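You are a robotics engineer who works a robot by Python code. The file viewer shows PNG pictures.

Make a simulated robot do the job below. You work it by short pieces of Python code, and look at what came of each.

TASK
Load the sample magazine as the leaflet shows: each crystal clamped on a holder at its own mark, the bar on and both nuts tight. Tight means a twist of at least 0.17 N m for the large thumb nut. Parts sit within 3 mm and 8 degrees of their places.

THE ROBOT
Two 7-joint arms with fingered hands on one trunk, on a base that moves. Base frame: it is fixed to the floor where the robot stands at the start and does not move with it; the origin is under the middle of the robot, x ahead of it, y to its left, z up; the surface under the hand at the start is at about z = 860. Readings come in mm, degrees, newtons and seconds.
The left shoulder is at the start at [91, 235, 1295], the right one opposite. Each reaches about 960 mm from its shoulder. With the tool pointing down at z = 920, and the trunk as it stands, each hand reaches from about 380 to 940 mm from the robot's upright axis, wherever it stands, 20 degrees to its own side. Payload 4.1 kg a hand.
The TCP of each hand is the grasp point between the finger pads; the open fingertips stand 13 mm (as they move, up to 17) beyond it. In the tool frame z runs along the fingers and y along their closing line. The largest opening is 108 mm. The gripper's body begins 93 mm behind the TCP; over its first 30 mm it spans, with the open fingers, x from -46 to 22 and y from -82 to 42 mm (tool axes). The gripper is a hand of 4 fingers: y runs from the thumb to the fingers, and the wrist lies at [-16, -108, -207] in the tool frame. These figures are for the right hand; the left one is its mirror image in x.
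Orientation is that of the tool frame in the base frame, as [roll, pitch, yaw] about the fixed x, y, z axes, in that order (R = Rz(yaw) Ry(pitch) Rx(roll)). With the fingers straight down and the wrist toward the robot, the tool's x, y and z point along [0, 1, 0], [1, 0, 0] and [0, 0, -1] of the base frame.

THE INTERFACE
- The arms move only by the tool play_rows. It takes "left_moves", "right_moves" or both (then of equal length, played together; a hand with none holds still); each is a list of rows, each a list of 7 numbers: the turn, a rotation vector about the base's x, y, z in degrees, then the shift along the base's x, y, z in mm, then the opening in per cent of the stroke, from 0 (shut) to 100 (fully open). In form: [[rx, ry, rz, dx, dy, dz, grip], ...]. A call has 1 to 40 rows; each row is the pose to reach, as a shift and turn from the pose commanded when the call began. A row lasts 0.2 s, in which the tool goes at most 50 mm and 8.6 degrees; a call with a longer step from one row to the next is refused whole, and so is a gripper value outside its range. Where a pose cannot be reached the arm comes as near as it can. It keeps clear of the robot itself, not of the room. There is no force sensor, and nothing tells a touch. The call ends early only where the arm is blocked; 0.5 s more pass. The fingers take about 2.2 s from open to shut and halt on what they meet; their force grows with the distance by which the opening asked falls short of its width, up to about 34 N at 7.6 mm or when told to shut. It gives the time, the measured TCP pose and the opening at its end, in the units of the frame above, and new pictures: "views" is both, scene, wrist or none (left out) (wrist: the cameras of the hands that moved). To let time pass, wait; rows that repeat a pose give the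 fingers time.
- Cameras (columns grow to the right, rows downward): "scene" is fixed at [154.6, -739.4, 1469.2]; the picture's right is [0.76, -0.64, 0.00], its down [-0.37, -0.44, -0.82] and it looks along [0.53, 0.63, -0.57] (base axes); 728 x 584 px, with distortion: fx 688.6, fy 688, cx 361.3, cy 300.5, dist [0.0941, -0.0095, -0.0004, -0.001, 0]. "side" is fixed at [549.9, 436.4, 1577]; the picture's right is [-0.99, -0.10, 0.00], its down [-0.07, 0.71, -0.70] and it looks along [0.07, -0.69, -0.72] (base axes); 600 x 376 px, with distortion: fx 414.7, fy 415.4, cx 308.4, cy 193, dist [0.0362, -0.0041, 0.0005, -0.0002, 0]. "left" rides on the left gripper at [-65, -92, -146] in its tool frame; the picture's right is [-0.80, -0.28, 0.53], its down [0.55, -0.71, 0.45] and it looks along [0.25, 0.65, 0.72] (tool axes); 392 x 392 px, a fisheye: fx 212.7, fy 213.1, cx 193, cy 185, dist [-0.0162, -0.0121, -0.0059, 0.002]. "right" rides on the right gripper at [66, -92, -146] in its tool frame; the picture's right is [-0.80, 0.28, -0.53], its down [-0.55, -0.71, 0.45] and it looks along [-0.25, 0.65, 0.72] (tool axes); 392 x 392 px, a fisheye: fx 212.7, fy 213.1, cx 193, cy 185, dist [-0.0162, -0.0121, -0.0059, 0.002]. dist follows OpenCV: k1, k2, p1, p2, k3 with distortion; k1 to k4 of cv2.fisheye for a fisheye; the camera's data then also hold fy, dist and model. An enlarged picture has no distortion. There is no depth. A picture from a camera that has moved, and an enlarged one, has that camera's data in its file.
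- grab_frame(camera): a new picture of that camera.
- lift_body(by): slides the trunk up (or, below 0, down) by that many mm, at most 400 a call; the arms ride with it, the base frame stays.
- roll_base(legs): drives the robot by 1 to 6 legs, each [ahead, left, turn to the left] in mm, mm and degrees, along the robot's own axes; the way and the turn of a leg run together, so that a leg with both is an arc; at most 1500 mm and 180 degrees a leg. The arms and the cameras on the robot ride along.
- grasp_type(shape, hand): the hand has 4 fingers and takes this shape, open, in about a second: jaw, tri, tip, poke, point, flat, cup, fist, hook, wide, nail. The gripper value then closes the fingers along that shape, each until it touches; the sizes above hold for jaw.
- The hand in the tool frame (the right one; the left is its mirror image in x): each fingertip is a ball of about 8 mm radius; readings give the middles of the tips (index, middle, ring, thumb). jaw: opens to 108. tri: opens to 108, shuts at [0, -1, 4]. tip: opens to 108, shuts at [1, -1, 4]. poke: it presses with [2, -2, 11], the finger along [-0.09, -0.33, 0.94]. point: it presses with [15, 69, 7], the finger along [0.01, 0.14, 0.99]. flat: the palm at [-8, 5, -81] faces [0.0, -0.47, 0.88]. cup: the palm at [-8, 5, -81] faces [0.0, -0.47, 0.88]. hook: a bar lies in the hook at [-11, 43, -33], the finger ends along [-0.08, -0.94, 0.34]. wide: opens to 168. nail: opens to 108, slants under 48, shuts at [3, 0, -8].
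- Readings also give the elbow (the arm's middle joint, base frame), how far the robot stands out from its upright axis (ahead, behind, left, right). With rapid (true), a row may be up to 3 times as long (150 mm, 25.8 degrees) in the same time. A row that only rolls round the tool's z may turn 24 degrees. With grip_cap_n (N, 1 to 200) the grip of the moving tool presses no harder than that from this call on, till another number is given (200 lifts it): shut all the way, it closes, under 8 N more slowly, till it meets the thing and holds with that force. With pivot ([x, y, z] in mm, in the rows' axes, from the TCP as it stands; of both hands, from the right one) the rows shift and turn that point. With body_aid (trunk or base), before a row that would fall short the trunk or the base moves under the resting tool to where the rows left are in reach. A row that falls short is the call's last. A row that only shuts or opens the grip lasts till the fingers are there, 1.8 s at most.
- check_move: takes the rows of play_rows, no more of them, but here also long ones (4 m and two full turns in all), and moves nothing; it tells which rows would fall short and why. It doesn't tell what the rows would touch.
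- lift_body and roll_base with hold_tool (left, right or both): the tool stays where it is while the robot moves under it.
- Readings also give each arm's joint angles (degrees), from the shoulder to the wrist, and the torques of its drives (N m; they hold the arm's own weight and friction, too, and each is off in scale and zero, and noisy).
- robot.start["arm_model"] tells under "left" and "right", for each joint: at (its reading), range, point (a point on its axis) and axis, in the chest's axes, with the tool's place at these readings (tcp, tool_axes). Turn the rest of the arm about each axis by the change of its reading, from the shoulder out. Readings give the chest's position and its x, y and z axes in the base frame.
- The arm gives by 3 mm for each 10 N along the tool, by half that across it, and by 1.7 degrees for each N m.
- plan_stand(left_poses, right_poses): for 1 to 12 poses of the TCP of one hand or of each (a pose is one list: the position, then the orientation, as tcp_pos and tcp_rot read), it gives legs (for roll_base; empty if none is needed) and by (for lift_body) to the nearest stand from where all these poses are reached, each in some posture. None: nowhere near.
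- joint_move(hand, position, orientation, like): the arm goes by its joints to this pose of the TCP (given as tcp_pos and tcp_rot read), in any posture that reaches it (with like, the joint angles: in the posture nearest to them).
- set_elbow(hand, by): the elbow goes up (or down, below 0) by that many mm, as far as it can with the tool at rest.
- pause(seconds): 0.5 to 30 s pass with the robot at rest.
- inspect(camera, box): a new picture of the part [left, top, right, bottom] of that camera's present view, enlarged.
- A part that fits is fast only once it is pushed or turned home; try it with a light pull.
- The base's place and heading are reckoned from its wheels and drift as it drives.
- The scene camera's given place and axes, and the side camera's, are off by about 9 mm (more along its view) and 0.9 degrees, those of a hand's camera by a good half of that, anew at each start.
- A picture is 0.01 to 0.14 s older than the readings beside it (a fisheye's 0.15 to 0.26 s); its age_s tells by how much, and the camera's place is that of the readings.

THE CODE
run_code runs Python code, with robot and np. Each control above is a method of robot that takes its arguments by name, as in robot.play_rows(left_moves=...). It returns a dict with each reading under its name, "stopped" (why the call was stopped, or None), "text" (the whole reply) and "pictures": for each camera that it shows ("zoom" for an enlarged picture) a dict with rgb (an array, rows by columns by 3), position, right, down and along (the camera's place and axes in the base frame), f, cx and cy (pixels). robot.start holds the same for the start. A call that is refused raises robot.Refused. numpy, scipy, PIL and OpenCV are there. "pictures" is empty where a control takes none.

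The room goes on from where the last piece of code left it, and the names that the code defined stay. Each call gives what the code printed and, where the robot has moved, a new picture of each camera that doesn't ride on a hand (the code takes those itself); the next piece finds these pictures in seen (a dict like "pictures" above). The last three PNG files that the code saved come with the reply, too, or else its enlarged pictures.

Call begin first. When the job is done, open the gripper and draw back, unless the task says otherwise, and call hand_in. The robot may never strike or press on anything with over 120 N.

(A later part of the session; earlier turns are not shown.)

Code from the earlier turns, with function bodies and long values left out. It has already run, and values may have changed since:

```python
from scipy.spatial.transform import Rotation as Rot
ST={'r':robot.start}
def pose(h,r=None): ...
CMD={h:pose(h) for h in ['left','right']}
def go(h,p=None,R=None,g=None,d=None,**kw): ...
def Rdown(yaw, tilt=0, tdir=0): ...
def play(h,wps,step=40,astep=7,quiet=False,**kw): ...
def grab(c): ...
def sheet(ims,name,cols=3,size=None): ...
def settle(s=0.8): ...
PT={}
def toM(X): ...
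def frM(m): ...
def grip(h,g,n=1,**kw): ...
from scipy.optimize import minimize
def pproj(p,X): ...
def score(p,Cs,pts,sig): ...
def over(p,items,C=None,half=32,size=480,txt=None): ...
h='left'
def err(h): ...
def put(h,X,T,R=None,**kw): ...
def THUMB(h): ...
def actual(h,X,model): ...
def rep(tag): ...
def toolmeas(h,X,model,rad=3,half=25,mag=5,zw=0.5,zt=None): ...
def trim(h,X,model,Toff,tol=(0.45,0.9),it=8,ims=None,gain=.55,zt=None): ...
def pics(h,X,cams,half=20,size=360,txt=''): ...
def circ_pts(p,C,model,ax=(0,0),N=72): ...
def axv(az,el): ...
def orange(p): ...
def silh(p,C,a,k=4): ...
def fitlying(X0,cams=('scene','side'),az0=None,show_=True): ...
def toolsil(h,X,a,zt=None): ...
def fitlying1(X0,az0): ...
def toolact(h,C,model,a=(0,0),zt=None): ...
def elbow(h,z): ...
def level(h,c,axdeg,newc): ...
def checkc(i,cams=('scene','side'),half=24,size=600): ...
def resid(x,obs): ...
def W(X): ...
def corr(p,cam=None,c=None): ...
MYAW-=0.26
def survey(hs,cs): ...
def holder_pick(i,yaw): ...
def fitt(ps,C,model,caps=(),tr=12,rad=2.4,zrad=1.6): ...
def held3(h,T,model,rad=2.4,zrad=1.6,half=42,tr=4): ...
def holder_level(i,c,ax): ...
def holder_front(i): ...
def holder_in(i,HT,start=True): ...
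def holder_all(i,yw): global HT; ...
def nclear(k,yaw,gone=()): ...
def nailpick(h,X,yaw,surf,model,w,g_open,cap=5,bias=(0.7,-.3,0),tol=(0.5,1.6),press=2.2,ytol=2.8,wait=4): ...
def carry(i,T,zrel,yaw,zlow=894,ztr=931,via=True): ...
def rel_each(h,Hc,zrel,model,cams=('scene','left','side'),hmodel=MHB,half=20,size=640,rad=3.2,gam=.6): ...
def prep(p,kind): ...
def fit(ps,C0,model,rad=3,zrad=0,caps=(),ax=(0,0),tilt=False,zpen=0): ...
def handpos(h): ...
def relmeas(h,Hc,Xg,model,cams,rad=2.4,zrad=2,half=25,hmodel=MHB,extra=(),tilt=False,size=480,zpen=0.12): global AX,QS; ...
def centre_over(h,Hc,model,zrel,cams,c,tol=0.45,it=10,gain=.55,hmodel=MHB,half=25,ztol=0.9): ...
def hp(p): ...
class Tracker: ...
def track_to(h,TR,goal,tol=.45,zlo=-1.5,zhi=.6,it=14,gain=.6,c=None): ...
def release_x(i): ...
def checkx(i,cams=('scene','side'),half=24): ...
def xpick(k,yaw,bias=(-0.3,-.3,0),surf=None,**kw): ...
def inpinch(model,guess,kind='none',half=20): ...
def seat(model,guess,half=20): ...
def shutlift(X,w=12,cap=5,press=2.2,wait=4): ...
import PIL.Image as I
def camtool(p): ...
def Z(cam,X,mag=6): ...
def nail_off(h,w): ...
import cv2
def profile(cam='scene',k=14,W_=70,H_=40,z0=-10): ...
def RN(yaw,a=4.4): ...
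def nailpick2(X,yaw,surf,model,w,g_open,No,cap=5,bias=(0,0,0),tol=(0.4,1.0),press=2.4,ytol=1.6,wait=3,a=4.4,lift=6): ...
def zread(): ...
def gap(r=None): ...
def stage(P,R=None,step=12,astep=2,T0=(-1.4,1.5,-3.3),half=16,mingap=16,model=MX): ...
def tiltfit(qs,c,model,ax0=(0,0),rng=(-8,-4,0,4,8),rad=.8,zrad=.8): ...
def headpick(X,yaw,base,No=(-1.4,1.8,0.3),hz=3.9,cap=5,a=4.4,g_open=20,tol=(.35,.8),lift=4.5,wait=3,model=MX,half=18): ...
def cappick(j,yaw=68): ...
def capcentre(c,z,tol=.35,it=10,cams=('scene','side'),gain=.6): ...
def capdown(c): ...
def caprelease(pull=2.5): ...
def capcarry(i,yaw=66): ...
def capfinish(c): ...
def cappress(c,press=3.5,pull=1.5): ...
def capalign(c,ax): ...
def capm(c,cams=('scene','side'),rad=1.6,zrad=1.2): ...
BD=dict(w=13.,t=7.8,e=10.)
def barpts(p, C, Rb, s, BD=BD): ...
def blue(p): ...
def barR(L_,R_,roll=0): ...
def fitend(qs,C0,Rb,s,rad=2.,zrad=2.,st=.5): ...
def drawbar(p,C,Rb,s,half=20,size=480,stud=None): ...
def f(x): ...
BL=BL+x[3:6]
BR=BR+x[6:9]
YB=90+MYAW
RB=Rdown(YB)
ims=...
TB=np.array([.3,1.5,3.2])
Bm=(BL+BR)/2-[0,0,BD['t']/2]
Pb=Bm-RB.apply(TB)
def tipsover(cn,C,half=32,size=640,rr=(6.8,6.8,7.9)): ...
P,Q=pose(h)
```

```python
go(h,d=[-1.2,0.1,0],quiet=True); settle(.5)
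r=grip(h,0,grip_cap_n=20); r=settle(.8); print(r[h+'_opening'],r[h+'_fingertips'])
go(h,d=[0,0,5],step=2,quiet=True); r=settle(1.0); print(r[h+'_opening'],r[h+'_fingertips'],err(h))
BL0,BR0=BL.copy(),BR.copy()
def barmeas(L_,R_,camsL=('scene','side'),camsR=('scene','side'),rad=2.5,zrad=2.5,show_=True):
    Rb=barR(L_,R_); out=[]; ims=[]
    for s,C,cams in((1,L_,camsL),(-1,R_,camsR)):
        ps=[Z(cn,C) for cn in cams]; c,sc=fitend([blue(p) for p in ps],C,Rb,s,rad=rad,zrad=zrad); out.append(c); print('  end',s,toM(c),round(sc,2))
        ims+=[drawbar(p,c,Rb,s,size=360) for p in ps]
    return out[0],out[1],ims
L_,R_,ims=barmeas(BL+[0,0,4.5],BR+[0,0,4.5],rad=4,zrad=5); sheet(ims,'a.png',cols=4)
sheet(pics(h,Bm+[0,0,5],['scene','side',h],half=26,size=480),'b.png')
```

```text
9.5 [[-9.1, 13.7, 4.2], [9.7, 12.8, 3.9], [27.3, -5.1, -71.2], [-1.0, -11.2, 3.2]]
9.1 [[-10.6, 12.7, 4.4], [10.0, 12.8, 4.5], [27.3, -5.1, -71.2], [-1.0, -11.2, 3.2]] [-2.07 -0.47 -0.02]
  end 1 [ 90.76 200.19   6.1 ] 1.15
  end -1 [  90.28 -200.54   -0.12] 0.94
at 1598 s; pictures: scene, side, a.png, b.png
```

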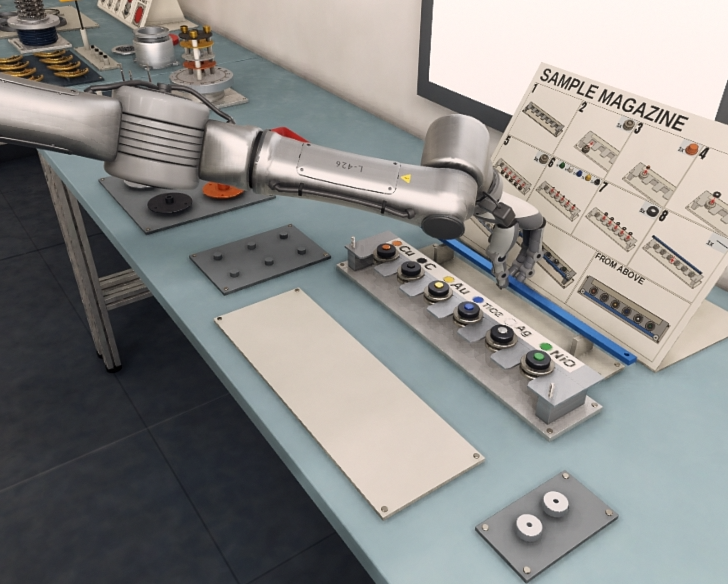

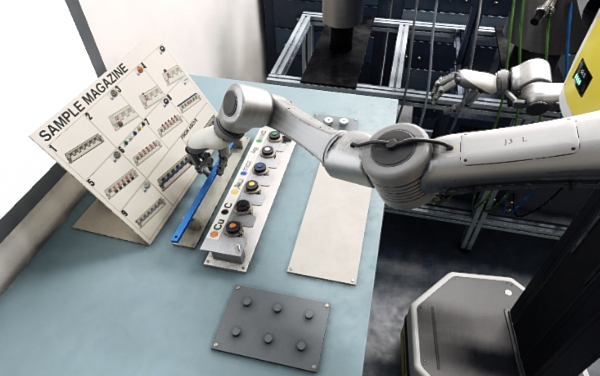

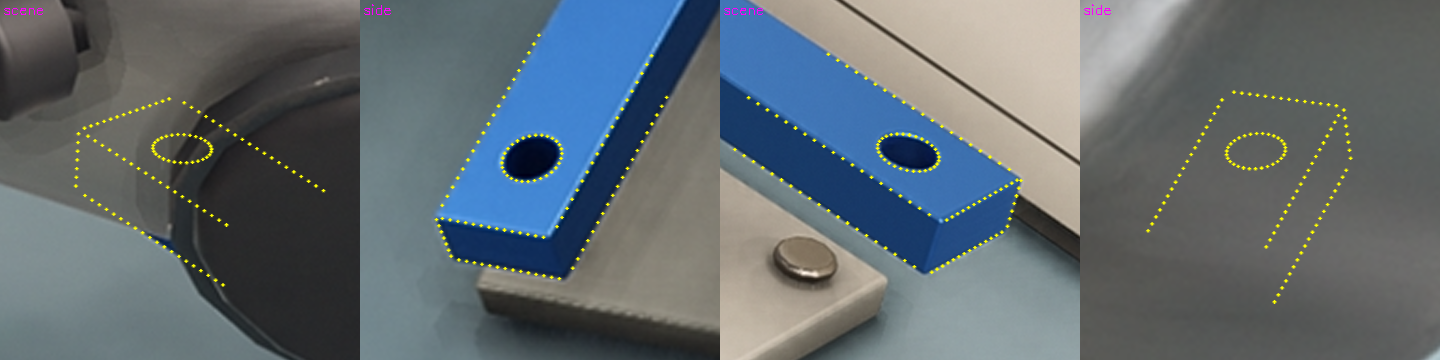

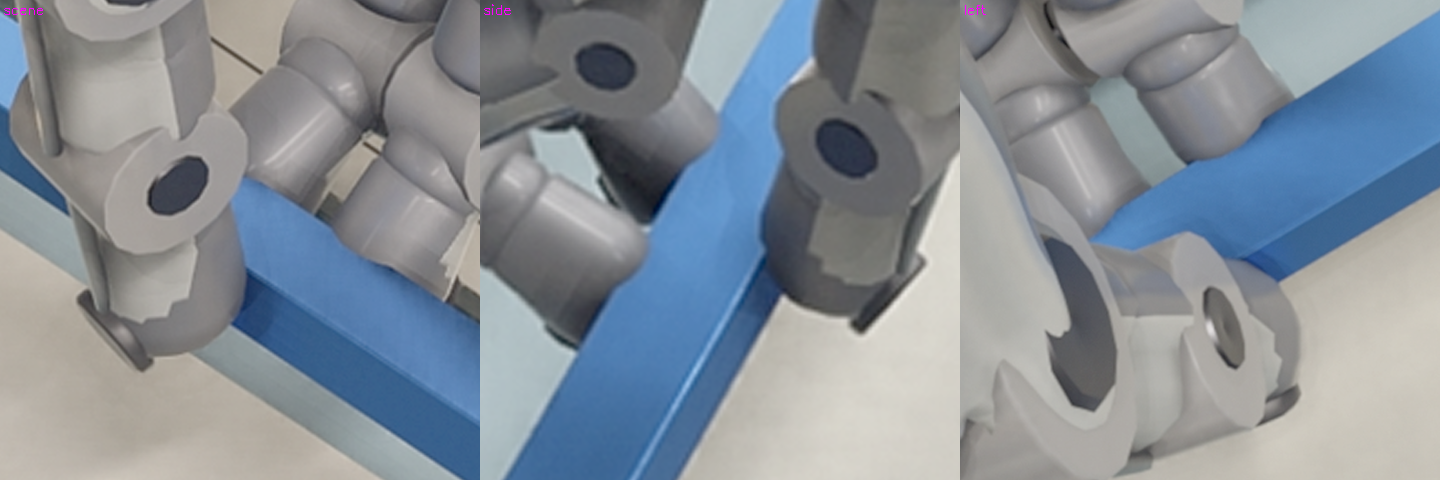

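```python
go(h,d=[0,0,10],step=3,quiet=True); r=settle(.8); print(r[h+'_opening'],err(h))
L_,R_,ims=barmeas(L_+[0,0,10],R_+[0,0,11],camsL=('side',h),camsR=('scene',h),rad=4,zrad=5); print(np.linalg.norm(L_-R_))
settle(4)
L_,R_,ims2=barmeas(L_,R_,camsL=('side',h),camsR=('scene',h),rad=2,zrad=3); print(np.linalg.norm(L_-R_),ST['r'][h+'_opening'])
sheet(ims+ims2,'a.png',cols=4)
```

```text
9.8 [-2.17 -1.47 -0.02]
  end 1 [ 85.35 200.87  11.98] 0.64
  end -1 [  91.03 -204.34   15.23] 0.39
405.27049322265583
  end 1 [ 85.46 200.82  12.23] 1.94
  end -1 [  92.28 -201.32   17.14] 1.74
402.2334000666892 8.5
at 1604 s; pictures: scene, side, a.png
```

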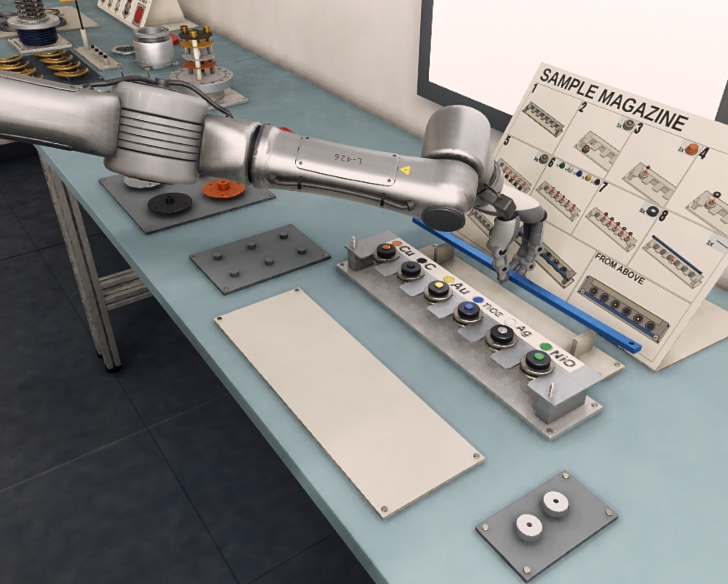

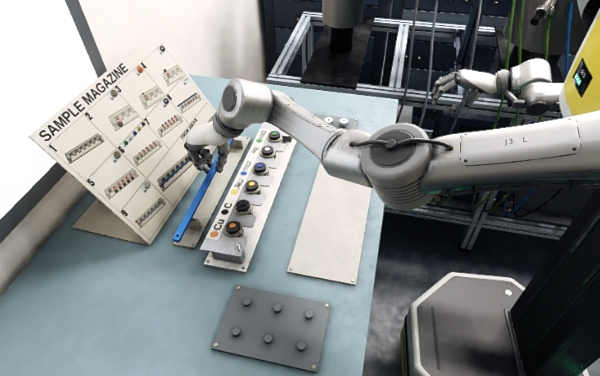

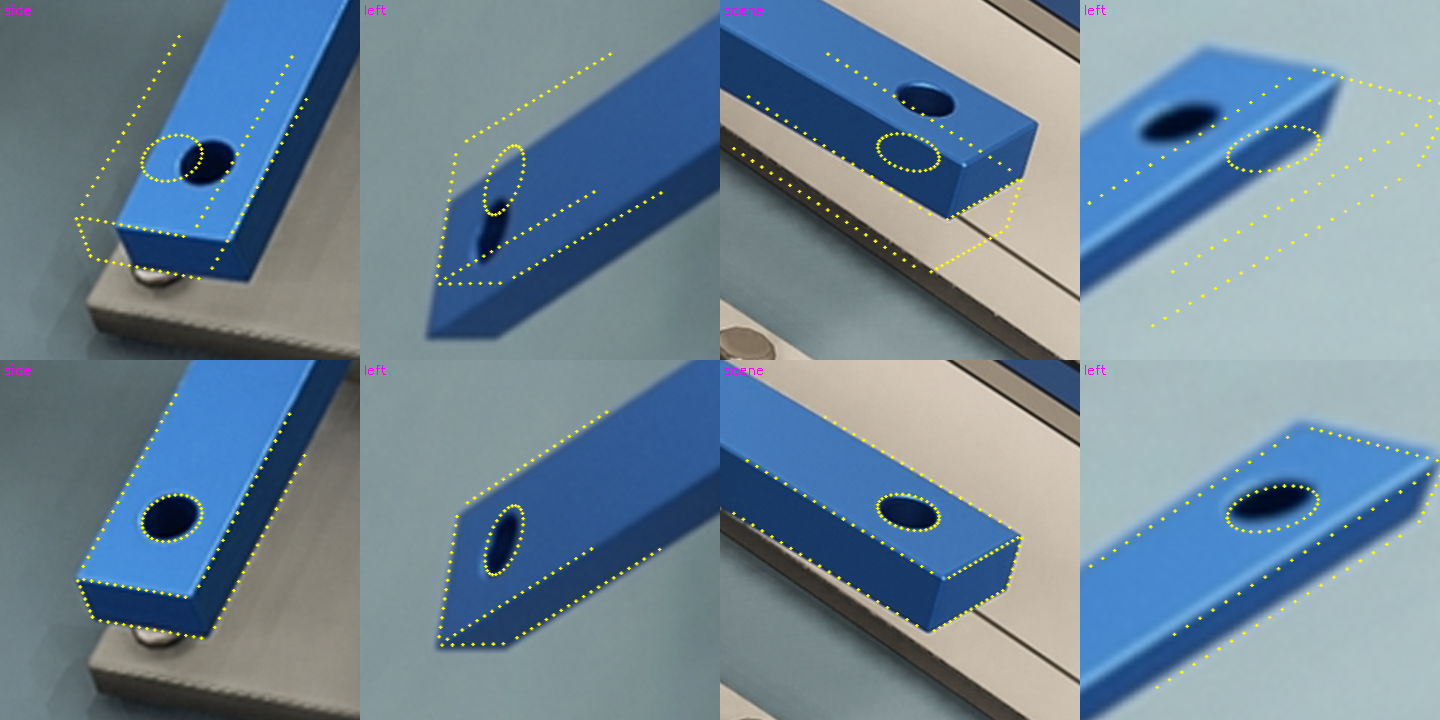

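```python
for k in range(3):
    settle(1.5); L_,R_,ims2=barmeas(L_,R_,camsL=('side',h),camsR=('scene',h),rad=2.5,zrad=3); print(np.linalg.norm(L_-R_),gap())
sheet(ims2,'a.png',cols=4)
```

```text
end 1 [ 85.43 200.85  12.27] 1.95
  end -1 [  92.28 -201.29   17.14] 1.72
402.23144727562754 24.6
  end 1 [ 85.42 200.84  12.27] 1.95
  end -1 [  92.27 -201.32   17.1 ] 1.73
402.2430067163481 24.6
  end 1 [ 82.05 201.27  13.57] 2.01
  end -1 [  95.6  -200.84   16.28] 1.91
402.3492287199241 24.6
at 1608 s; pictures: scene, side, a.png
```

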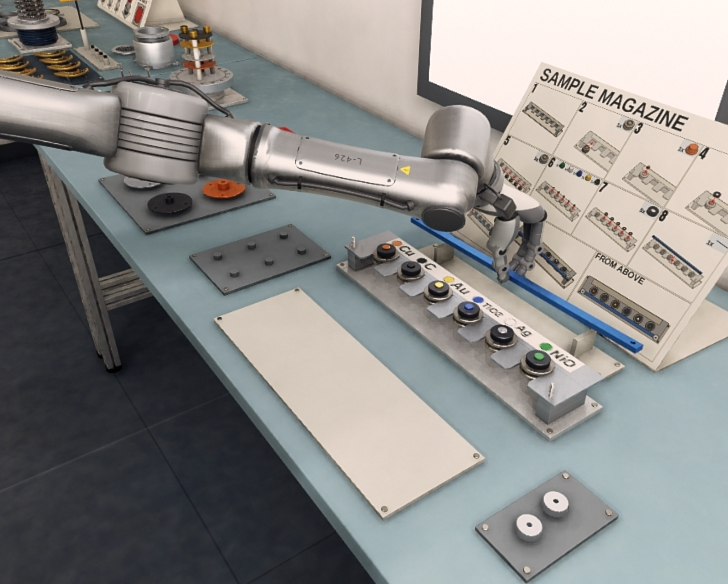

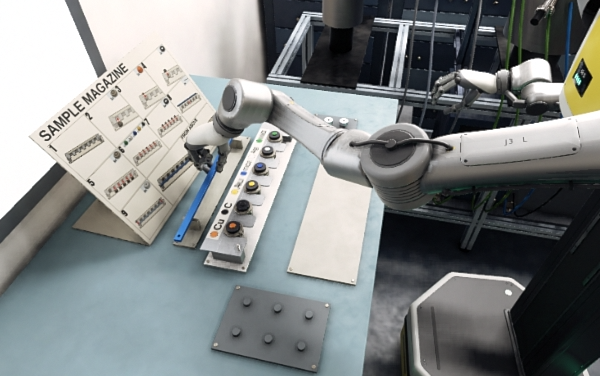

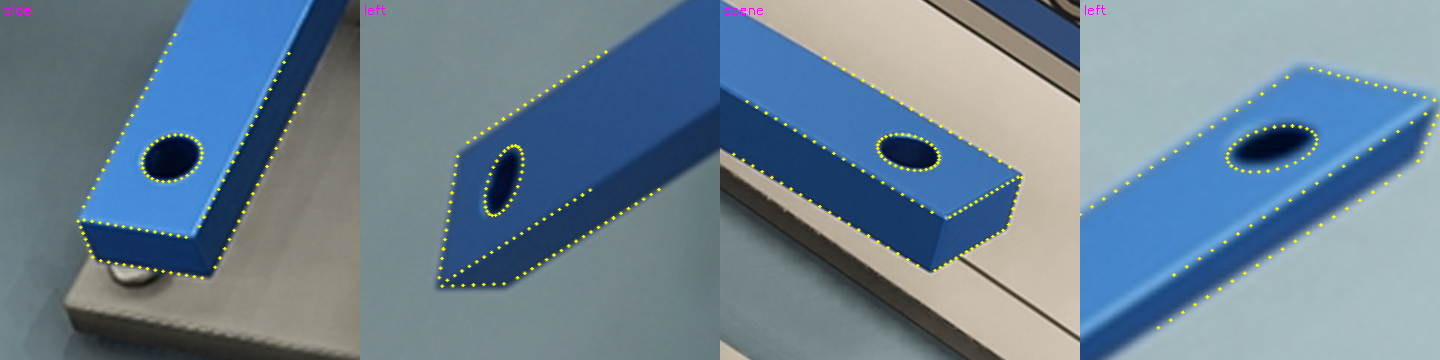

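```python
def logend(n,C,s=1,cam='side',dt=.5):
    Rb=barR(L_,R_); out=[]
    for k in range(n):
        r=settle(dt); p=blue(Z(cam,C)); C,sc=fitend([p],C,Rb,s,rad=5,zrad=0,st=.7); out.append(C)
        print(r['t'],np.round(toM(C),1),round(sc,1),r[h+'_opening'],np.array(r[h+'_fingertips'])[[0,1,3],1])
    return C
logend(16,L_)
```

```text
1609.0 [ 84.2 199.   10.3] 2.2 8.5 [ 12.8  13.5 -11.8]
1609.5 [ 85.5 199.   10.4] 2.2 8.5 [ 12.8  14.  -11.8]
1610.0 [ 86.  199.5  10.7] 2.2 9.4 [ 12.8  13.  -11.8]
1610.5 [ 85.9 198.8  10.8] 2.2 9.2 [ 12.8  13.  -11.8]
1611.0 [ 85.9 198.8  10.9] 2.2 9.2 [ 12.8  13.  -11.8]
1611.5 [ 85.9 198.8  10.9] 2.2 9.2 [ 12.8  13.  -11.8]
1612.0 [ 85.9 198.8  10.8] 2.2 9.2 [ 12.8  13.  -11.8]
1612.5 [ 85.9 198.8  10.9] 2.2 9.2 [ 12.8  13.  -11.8]
1613.1 [ 85.9 198.8  10.9] 2.2 9.2 [ 12.8  13.  -11.8]
1613.6 [ 85.9 198.8  10.8] 2.2 9.2 [ 12.8  13.  -11.8]
1614.1 [ 85.9 198.8  10.7] 2.2 9.2 [ 12.8  13.  -11.8]
1614.6 [ 85.9 198.7  10.8] 2.2 9.2 [ 12.8  13.  -11.8]
1615.1 [ 85.9 198.7  10.7] 2.2 9.2 [ 12.8  13.  -11.8]
1615.6 [ 86.  198.7  10.7] 2.2 9.2 [ 12.8  13.  -11.8]
1616.1 [ 86.  198.6  10.6] 2.2 9.2 [ 12.8  13.  -11.8]
1616.6 [ 86.  198.6  10.6] 2.2 9.2 [ 12.8  13.  -11.8]
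at 1617 s; pictures: scene, side, 3699_zoom.png, 3701_zoom.png, 3703_zoom.png
```

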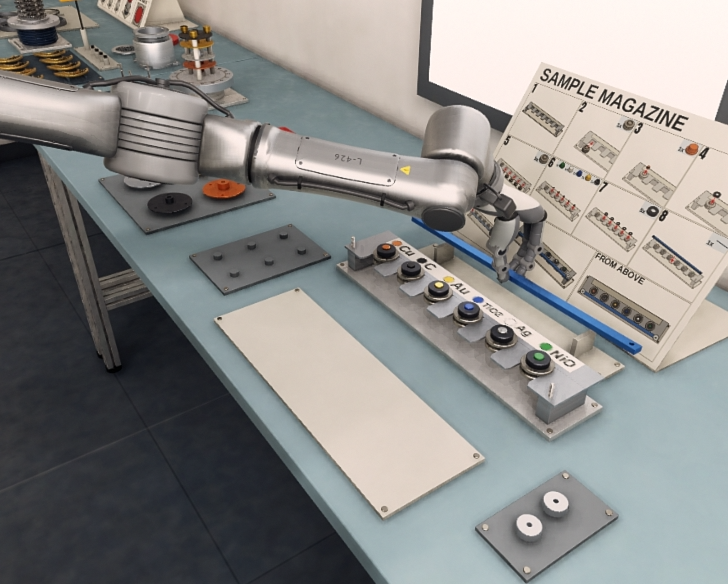

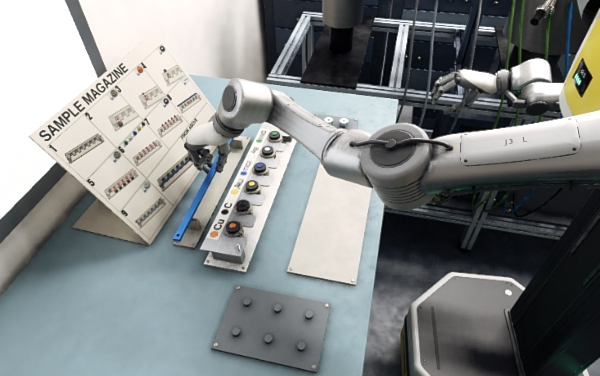

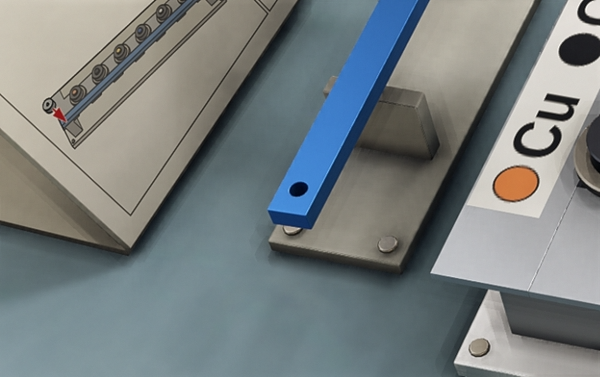

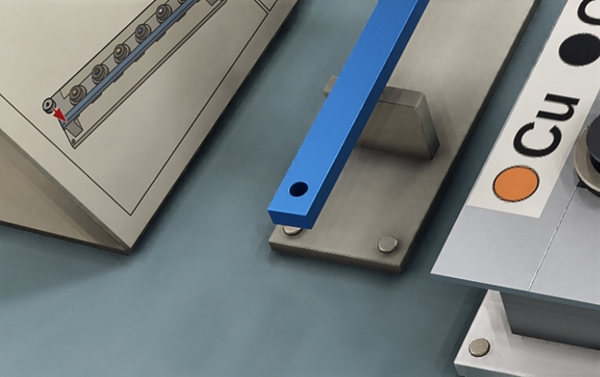

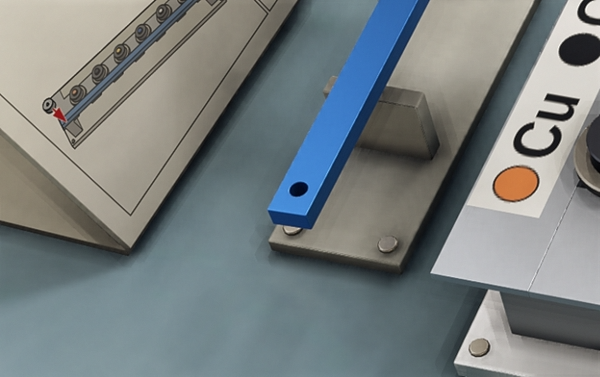

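```python
def barmove(L0,R0,L1,R1,step=6,astep=.5,gain=1.):
    # move the hand so that the bar's holes go from L0,R0 to L1,R1
    a=(L0-R0)/np.linalg.norm(L0-R0); b=(L1-R1)/np.linalg.norm(L1-R1); Q=Rot.from_rotvec(np.cross(a,b)*gain)
    P,R=CMD[h]; m0=(L0+R0)/2; m1=m0+((L1+R1)/2-m0)*gain
    go(h,m1+Q.apply(P-m0),Q*R,step=step,astep=astep,quiet=True)
L_,R_,ims2=barmeas(frM([85.8,200.5,12]),frM([92,-201.3,17]),camsL=('side',h),camsR=('scene',h),rad=4,zrad=3)
L1,R1=frM([88,201,40]),frM([88,-201.4,40]); barmove(L_,R_,L1,R1,step=4)
L2,R2=frM([-43.4,201.2,40]),frM([-43.4,-201.4,40]); barmove(L1,R1,L2,R2,step=8); settle(1.5); print(err(h),gap(),ST['r']['t'])
L_,R_,ims=barmeas(L2,R2,camsL=('scene','side',h),camsR=('scene',h),rad=5,zrad=5); print(np.linalg.norm(L_-R_))
sheet(ims,'a.png',cols=3)
```

```text
end 1 [ 83.85 200.96  14.29] 1.95
  end -1 [  93.44 -201.18   15.42] 1.73
[-1.92 -0.96  0.73] 24.6 1623.9
  end 1 [-41.84 202.02  40.3 ] 1.37
  end -1 [ -43.62 -200.74   41.26] 1.96
402.76805561362784
at 1624 s; pictures: scene, side, a.png
```

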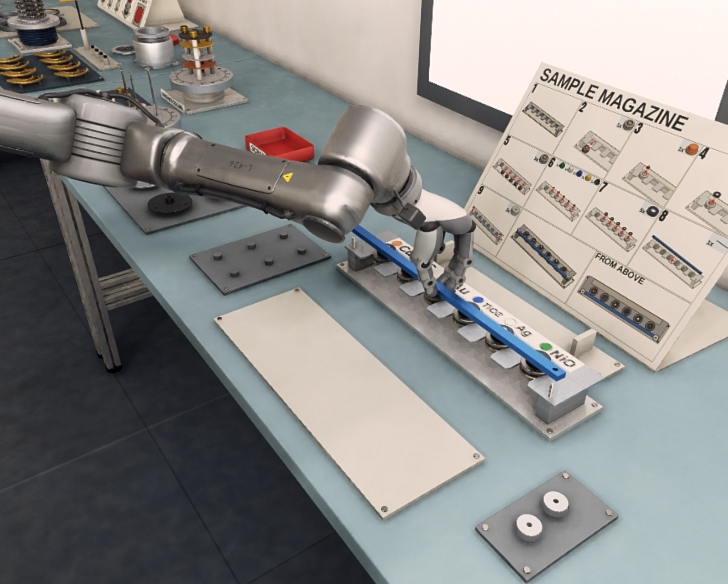

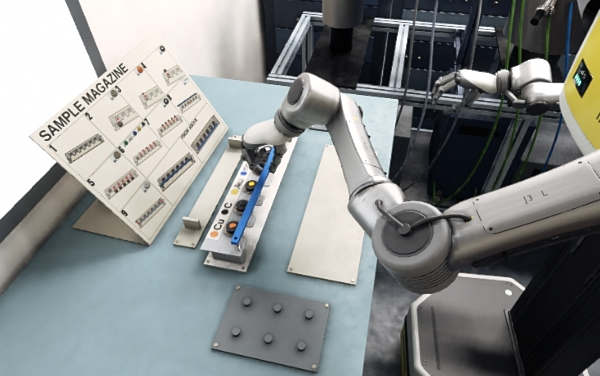

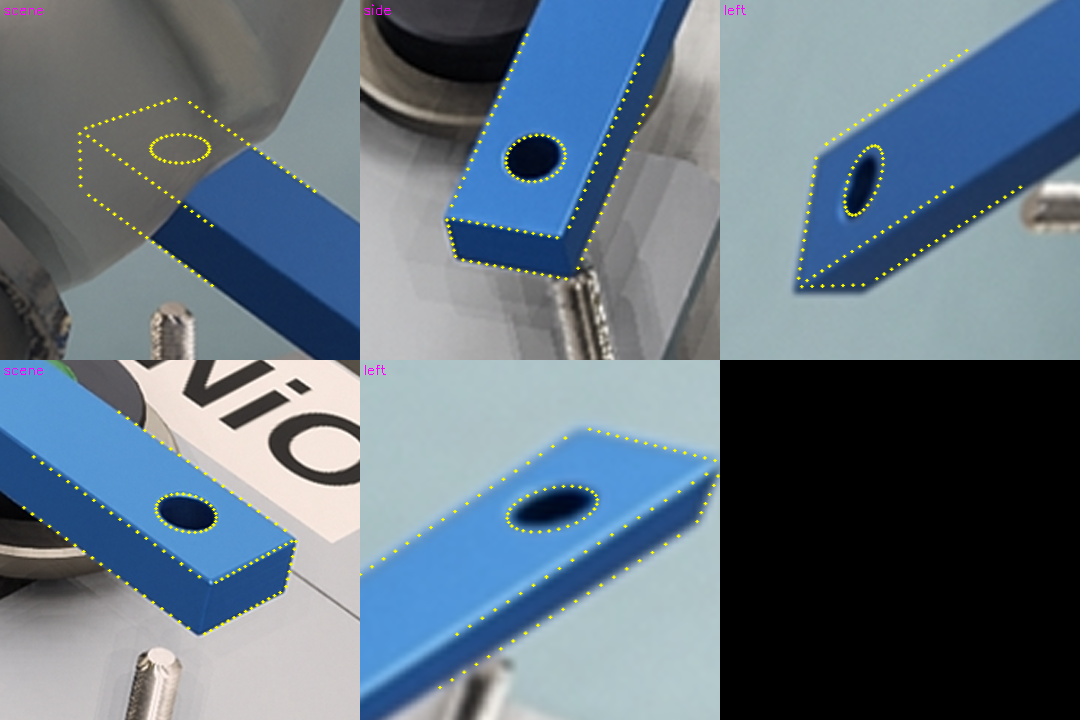

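```python
from scipy.optimize import least_squares
def rayfit(p,C0,Rb,s,rad=5):
    d=C0-p['position']; d/=np.linalg.norm(d); a=np.cross(d,[0,0,1.]); a/=np.linalg.norm(a); b=np.cross(d,a); pts=barpts(p,C0,Rb,s)
    g=np.arange(-rad,rad+.01,.35); G=np.stack(np.meshgrid(g,g),-1).reshape(-1,2); x0=G[np.argmax(score(p,C0+G@np.array([a,b]),pts,1.6))]
    r=minimize(lambda x:-score(p,C0+x@np.array([a,b]),pts,1.)[0],x0,method='Nelder-Mead',options=dict(initial_simplex=x0+np.r_[np.zeros((1,2)),np.eye(2)*.2],xatol=.01,fatol=1e-4))
    return C0+r.x@np.array([a,b]),np.array([a,b]),-r.fun
def barmeas2(L0,R0,rad=5,thr=1.25):
    Rb=barR(L0,R0); obs=[]; ps=[]
    for s,C in((1,L0),(-1,R0)):
        for cn in('scene','side',h):
            p=Z(cn,C); c,B,sc=rayfit(blue(p),C,Rb,s,rad); ps.append((p,s,sc))
            if sc>thr: obs.append((s,cn,c,B,sc))
    def f(x):
        out=[B@((x[:3] if s>0 else x[3:6])-c-(x[6:9] if cn==h else 0))/(.45 if cn==h else .2) for s,cn,c,B,sc in obs]
        return np.concatenate(out+[x[6:9]/1.0,[(np.linalg.norm(x[:3]-x[3:6])-402.85)/.15],(x[:3]-L0)/20,(x[3:6]-R0)/20])
    r=least_squares(f,np.r_[L0,R0,0,0,0]); L1,R1=r.x[:3],r.x[3:6]
    print('t',ST['r']['t'],'L',L1-PT['tipL']+[0,0,20],'R',R1-PT['tipR']+[0,0,20],'chi %.1f'%(2*r.cost),[(s,cn[:2]) for s,cn,*_ in obs],'gap',gap())
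    return L1,R1,[drawbar(p,L1 if s>0 else R1,barR(L1,R1),s,size=400) for p,s,sc in ps]
SL,SR=PT['tipL']-[0,0,20],PT['tipR']-[0,0,20]
SL[2]=SR[2]=905.25
L_,R_,ims=barmeas2(L_,R_)
Lg,Rg=SL+[0,0,31.5],SR+[0,0,31.5]
barmove(L_,R_,Lg,Rg,step=2.5); settle(1.2)
L_,R_,ims=barmeas2(Lg,Rg); sheet(ims,'a.png',cols=3)
```

```text
t 1623.9 L [ 1.74  0.53 40.82] R [ 0.08  0.68 41.13] chi 1.3 [(1, 'si'), (1, 'le'), (-1, 'sc'), (-1, 'le')] gap 24.6
t 1626.4 L [ 1.16 -0.05 29.83] R [-1.16  0.19 30.99] chi 2.5 [(1, 'si'), (1, 'le'), (-1, 'sc'), (-1, 'le')] gap 24.6
at 1626 s; pictures: scene, side, a.png
```

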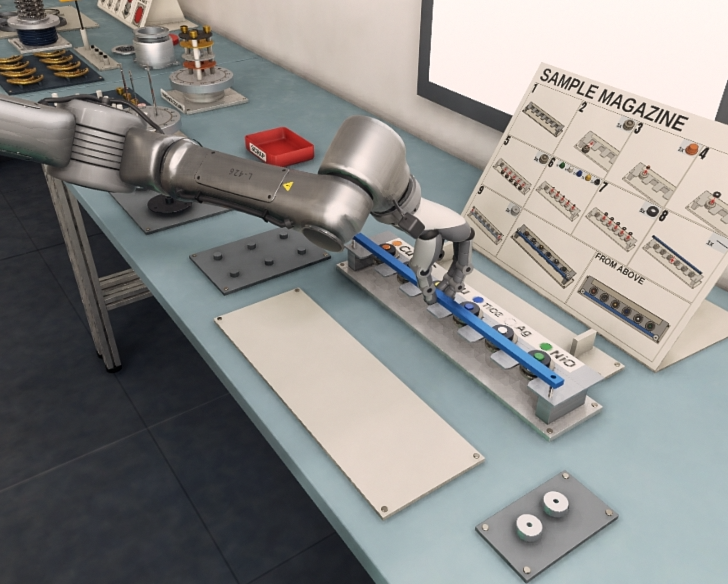

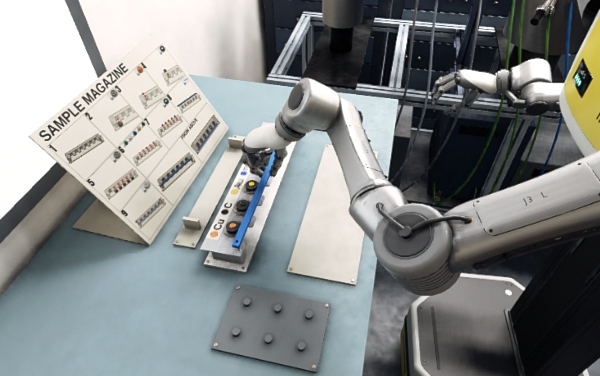

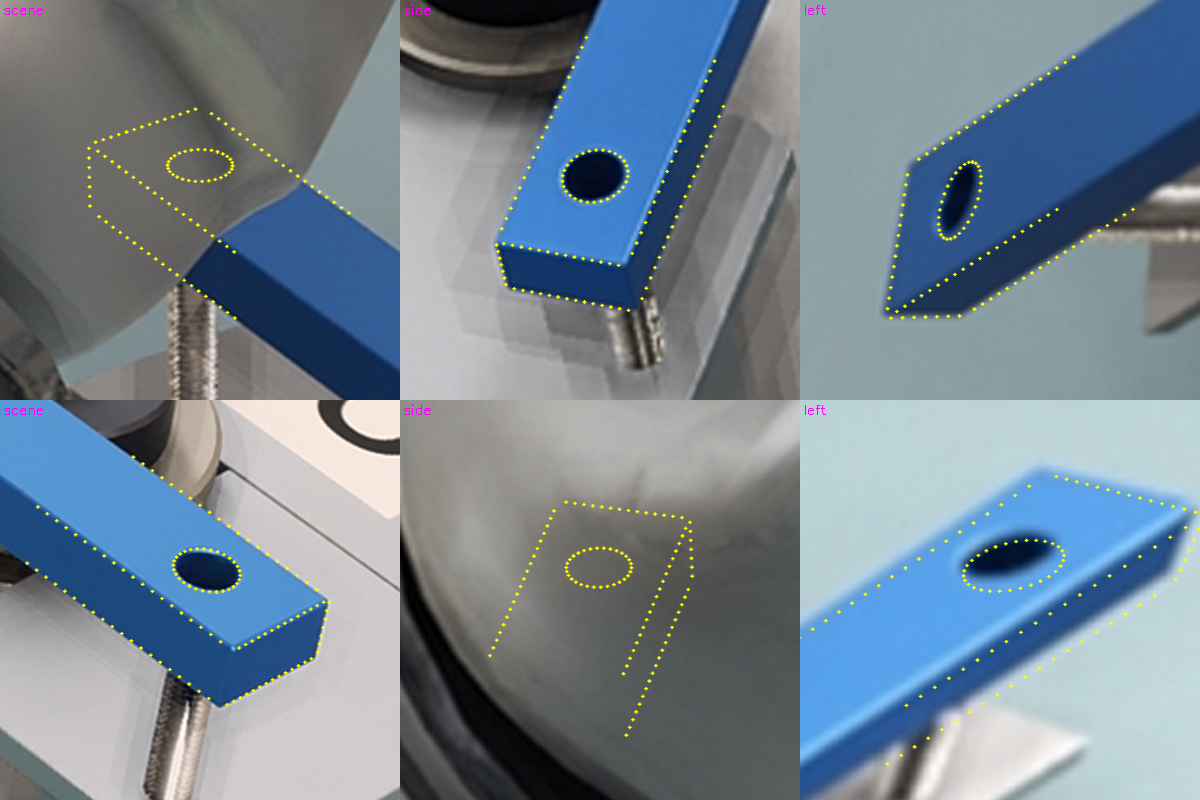

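```python
for k in range(8):
    Lg,Rg=SL+[0,0,29.6],SR+[0,0,29.6]
    eL,eR=np.hypot(*(L_-Lg)[:2]),np.hypot(*(R_-Rg)[:2])
    if max(eL,eR)<.8 and abs(L_[2]-R_[2])<2: break
    barmove(L_,R_,Lg,Rg,step=1.5,gain=.7); settle(1.0)
    L_,R_,ims=barmeas2(Lg,Rg)
print(k,eL,eR)
if max(eL,eR)<.8:
    go(h,d=[0,0,-5.5],step=1.2,quiet=True); settle(.6)
    L_,R_,ims=barmeas2(L_-[0,0,4],R_-[0,0,4],rad=6)
sheet(ims,'a.png',cols=3)
```

```text
t 1628.1 L [  6.05 -10.72  19.08] R [-10.49  -7.36  39.98] chi 1066.2 [(1, 'sc'), (1, 'si'), (1, 'le'), (-1, 'sc'), (-1, 'le')] gap 24.6
t 1630.8 L [ 10.18 -11.37  14.29] R [-14.09  -5.88  44.82] chi 1874.2 [(1, 'sc'), (1, 'si'), (-1, 'sc'), (-1, 'le')] gap 23.3
t 1633.9 L [-7.7  12.1  46.93] R [10.28 11.39 18.4 ] chi 2.4 [(1, 'si'), (1, 'le'), (-1, 'sc')] gap 23.3
t 1636.8 L [-0.1  -0.9  29.92] R [ 2.29 -1.22 30.7 ] chi 0.0 [(-1, 'sc')] gap 23.3
t 1638.5 L [-8.06  0.28 28.89] R [ 1.14 -0.7  31.99] chi 0.2 [(1, 'si'), (-1, 'sc')] gap 24.9
t 1640.4 L [-3.29  0.42 28.28] R [ 1.74 -0.16 31.02] chi 0.0 [(1, 'si'), (-1, 'sc')] gap 24.9
t 1642.5 L [  8.39 -16.41  13.62] R [-17.05 -11.17  48.53] chi 1751.1 [(1, 'sc'), (1, 'si'), (-1, 'sc')] gap 24.9
t 1645.8 L [-1.82 14.98 40.17] R [13.1  14.06 18.77] chi 2.1 [(1, 'si'), (-1, 'sc'), (-1, 'le')] gap 23.6
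7 18.429387484451922 20.381102369308273
at 1646 s; pictures: scene, side, a.png
```

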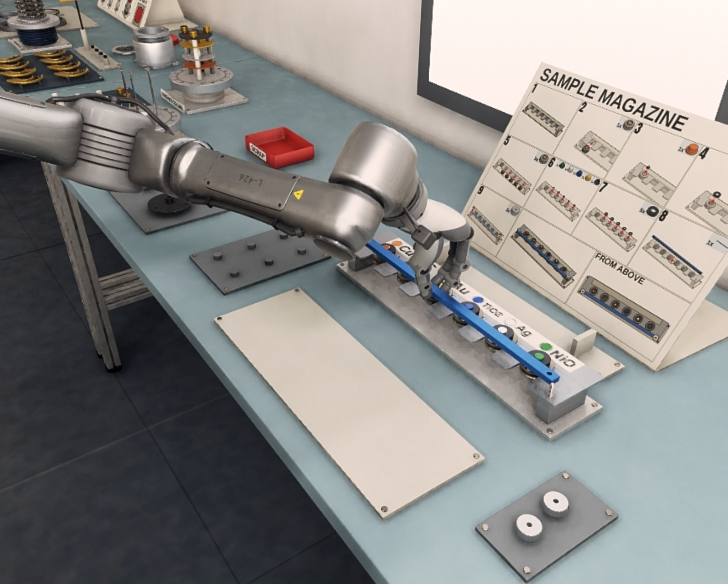

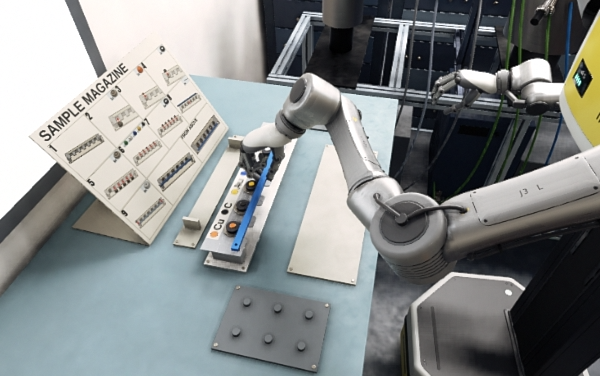

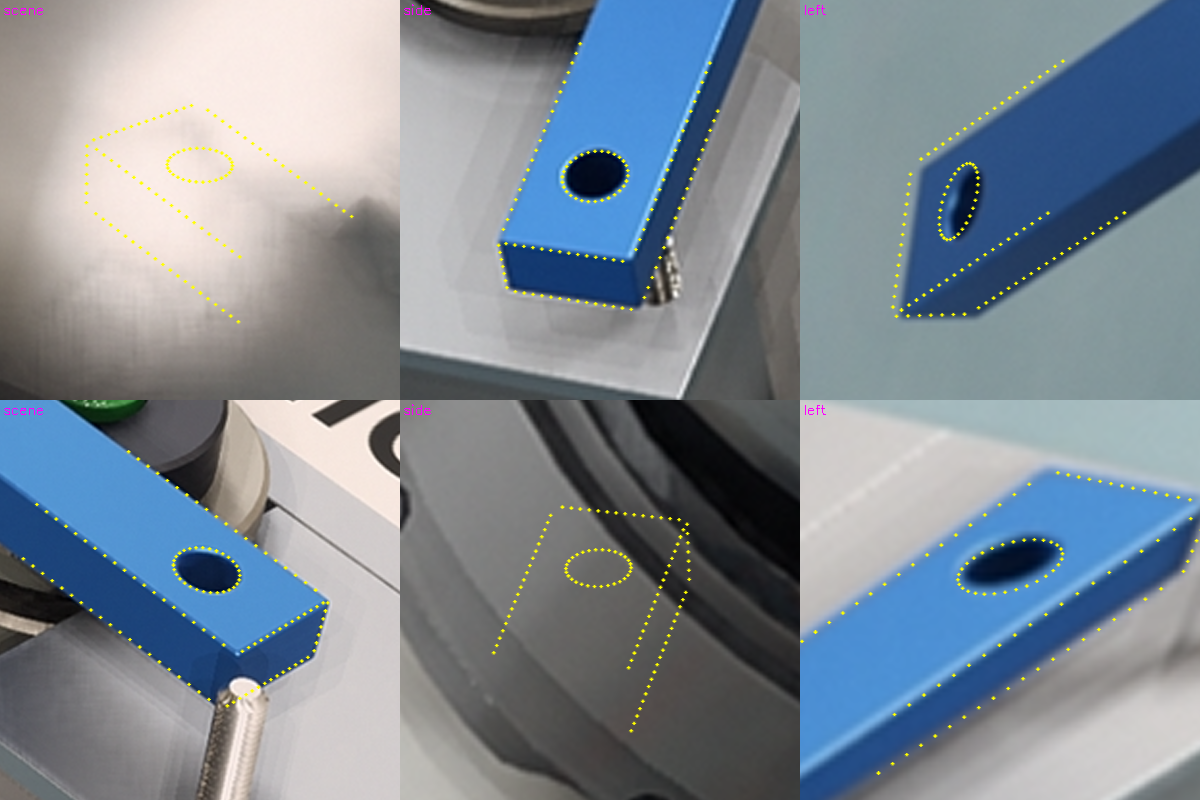

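```python
L1,R1=L_.copy(),R_.copy(); L1[2]=905.25+42; R1[2]=905.25+40
barmove(L_,R_,L1,R1,step=2,astep=.4); settle(1.5)
def barmeas2(L0,R0,rad=5,thr=1.45,views=((1,'side'),(1,'left'),(-1,'scene'),(-1,'left'))):
    Rb=barR(L0,R0); obs=[]; ps=[]
    for s,cn in views:
        C=L0 if s>0 else R0
        p=Z(cn,C); c,B,sc=rayfit(blue(p),C,Rb,s,rad); ps.append((p,s,sc))
        if sc>thr: obs.append((s,cn,c,B,sc))
    def f(x):
        out=[B@((x[:3] if s>0 else x[3:6])-c-(x[6:9] if cn==h else 0))/(.45 if cn==h else .2) for s,cn,c,B,sc in obs]
        return np.concatenate(out+[x[6:9]/1.0,[(np.linalg.norm(x[:3]-x[3:6])-402.85)/.15],(x[:3]-L0)/20,(x[3:6]-R0)/20])
    r=least_squares(f,np.r_[L0,R0,0,0,0]); L1,R1=r.x[:3],r.x[3:6]
    global BOK; BOK=len(obs)>=4 and 2*r.cost<12
    print('t',ST['r']['t'],'L',L1-SL,'R',R1-SR,'chi %.1f'%(2*r.cost),[round(x[2],2) for x in ps],'gap',gap(),BOK)
    return L1,R1,[drawbar(p,L1 if s>0 else R1,barR(L1,R1),s,size=360,half=24) for p,s,sc in ps]
L_,R_,ims=barmeas2(L1,R1,rad=12); sheet(ims,'a.png',cols=4); print(ST['r'][h+'_fingertips'],CMD[h][1].as_euler('xyz',degrees=True),toM(CMD[h][0]))
```

```text
t 1649.2 L [-4.41 15.9  51.58] R [15.14 14.71 30.2 ] chi 5.7 [np.float64(2.17), np.float64(1.81), np.float64(1.81), np.float64(1.89)] gap 23.6 True
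[[-10.7, 11.8, 3.8], [9.5, 13.3, 4.5], [27.3, -5.1, -71.2], [-0.2, -11.8, 3.3]] [179.95  -4.3   85.87] [-40.9   16.32  40.64]
at 1649 s; pictures: scene, side, a.png
```

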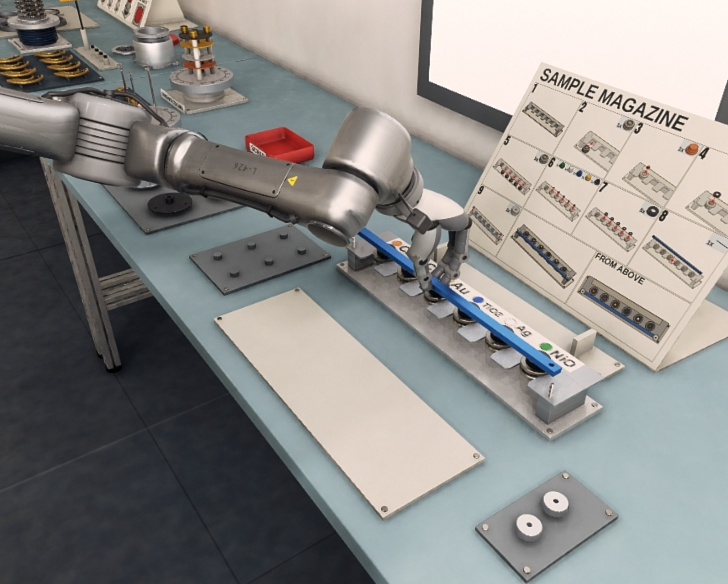

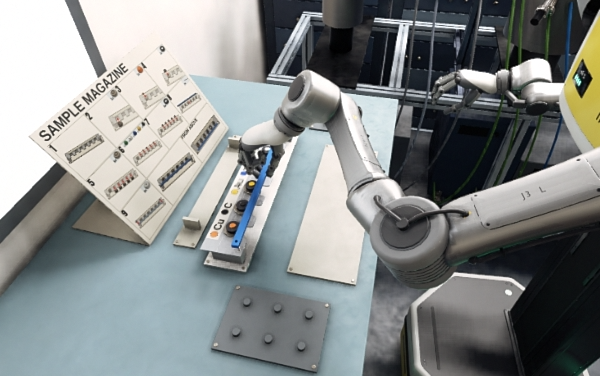

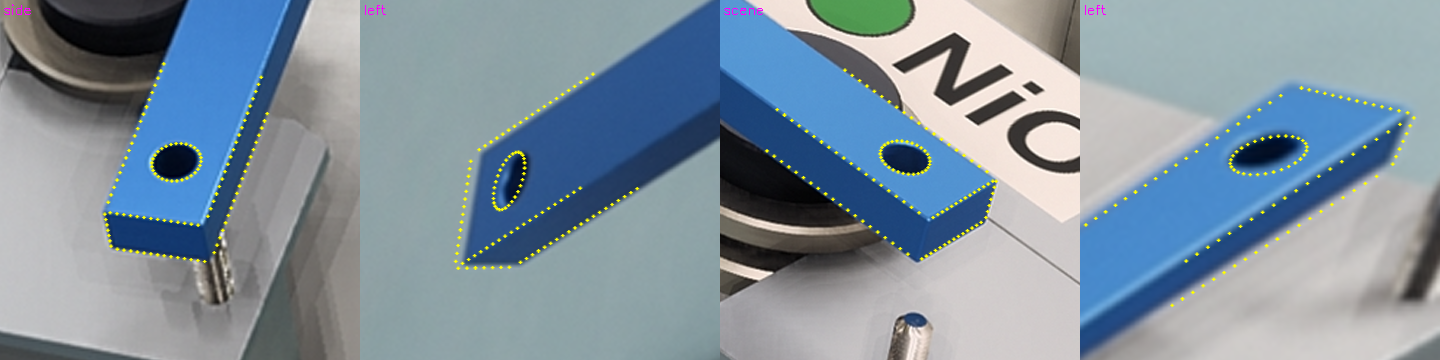

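```python
Lg,Rg=SL+[0,0,41],SR+[0,0,41]
Lm,Rm_=L_.copy(),R_.copy(); Lm[2]=Rm_[2]=905.25+42
barmove(L_,R_,Lm,Rm_,step=2,astep=.4); barmove(Lm,Rm_,Lg,Rg,step=2.5,astep=.4); settle(1.5)
L_,R_,ims=barmeas2(Lg,Rg,rad=10); sheet(ims,'a.png',cols=4); print(CMD[h][1].as_euler('xyz',degrees=True),toM(CMD[h][0]))
```

```text
t 1654.7 L [-1.68 -1.02 40.81] R [-0.68 -1.19 42.38] chi 3.8 [np.float64(2.14), np.float64(1.89), np.float64(1.94), np.float64(2.04)] gap 23.6 True
[179.93  -1.26  83.09] [-44.47   0.54  40.72]
at 1655 s; pictures: scene, side, a.png
```

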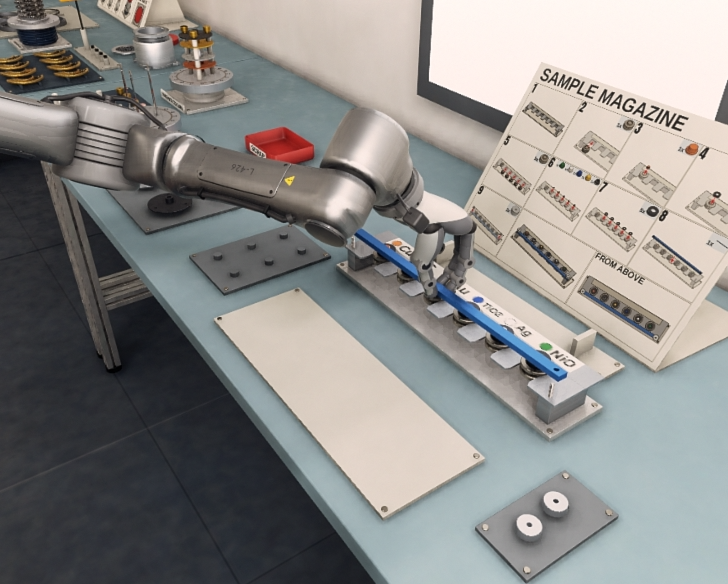

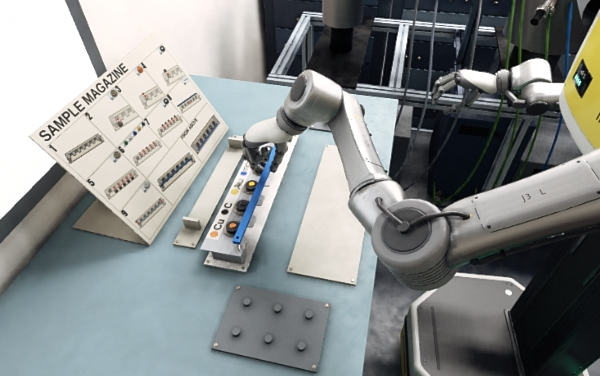

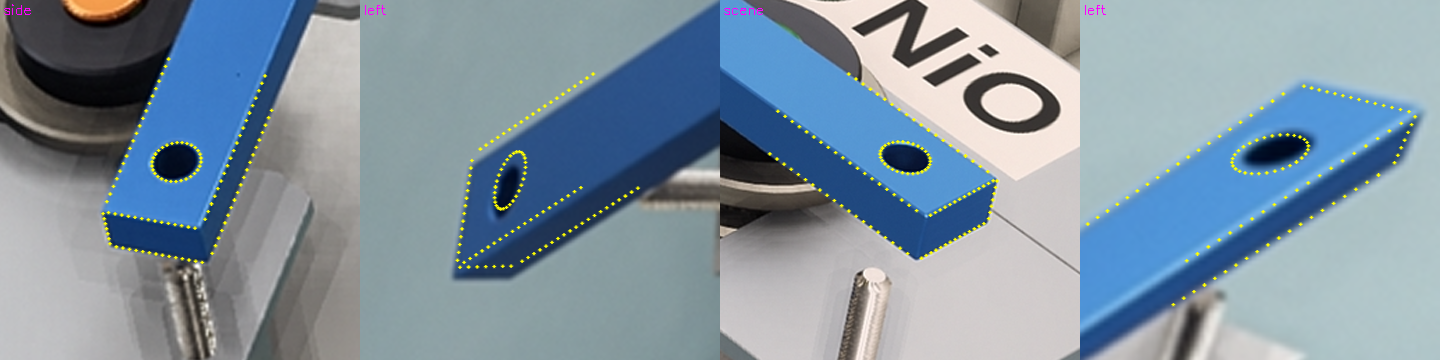

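```python
Lg,Rg=SL+[0,0,30.3],SR+[0,0,30.3]
barmove(L_,R_,Lg,Rg,step=2.5,astep=.3); settle(1.0); L_,R_,ims=barmeas2(Lg,Rg,rad=6)
done=False
for k in range(6):
    eL,eR=np.hypot(*(L_-Lg)[:2]),np.hypot(*(R_-Rg)[:2])
    if not BOK or max(eL,eR)>6: print('abort'); break
    if max(eL,eR)<1.0 and abs(L_[2]-R_[2])<2.5:
        go(h,d=[0,0,-6],step=1.5,quiet=True); settle(.6)
        L_,R_,ims=barmeas2(L_-[0,0,4.5],R_-[0,0,4.5],rad=6); done=True; break
    barmove(L_,R_,Lg,Rg,step=1.5,gain=.6); settle(1.0)
    L_,R_,ims=barmeas2(Lg,Rg,rad=6)
print(done); sheet(ims,'a.png',cols=4)
```

```text
t 1657.2 L [ 2.99 -0.05 28.64] R [-0.32  0.31 31.12] chi 4.1 [np.float64(2.17), np.float64(1.85), np.float64(1.92), np.float64(2.04)] gap 23.6 True
t 1658.9 L [ 0.59  0.15 30.48] R [ 0.89  0.09 29.79] chi 8.4 [np.float64(2.19), np.float64(1.89), np.float64(1.94), np.float64(2.0)] gap 23.6 True
t 1660.8 L [-0.24  0.58 24.46] R [ 0.53  0.5  23.18] chi 8.2 [np.float64(2.16), np.float64(1.83), np.float64(1.94), np.float64(1.98)] gap 23.6 True
True
at 1661 s; pictures: scene, side, a.png
```

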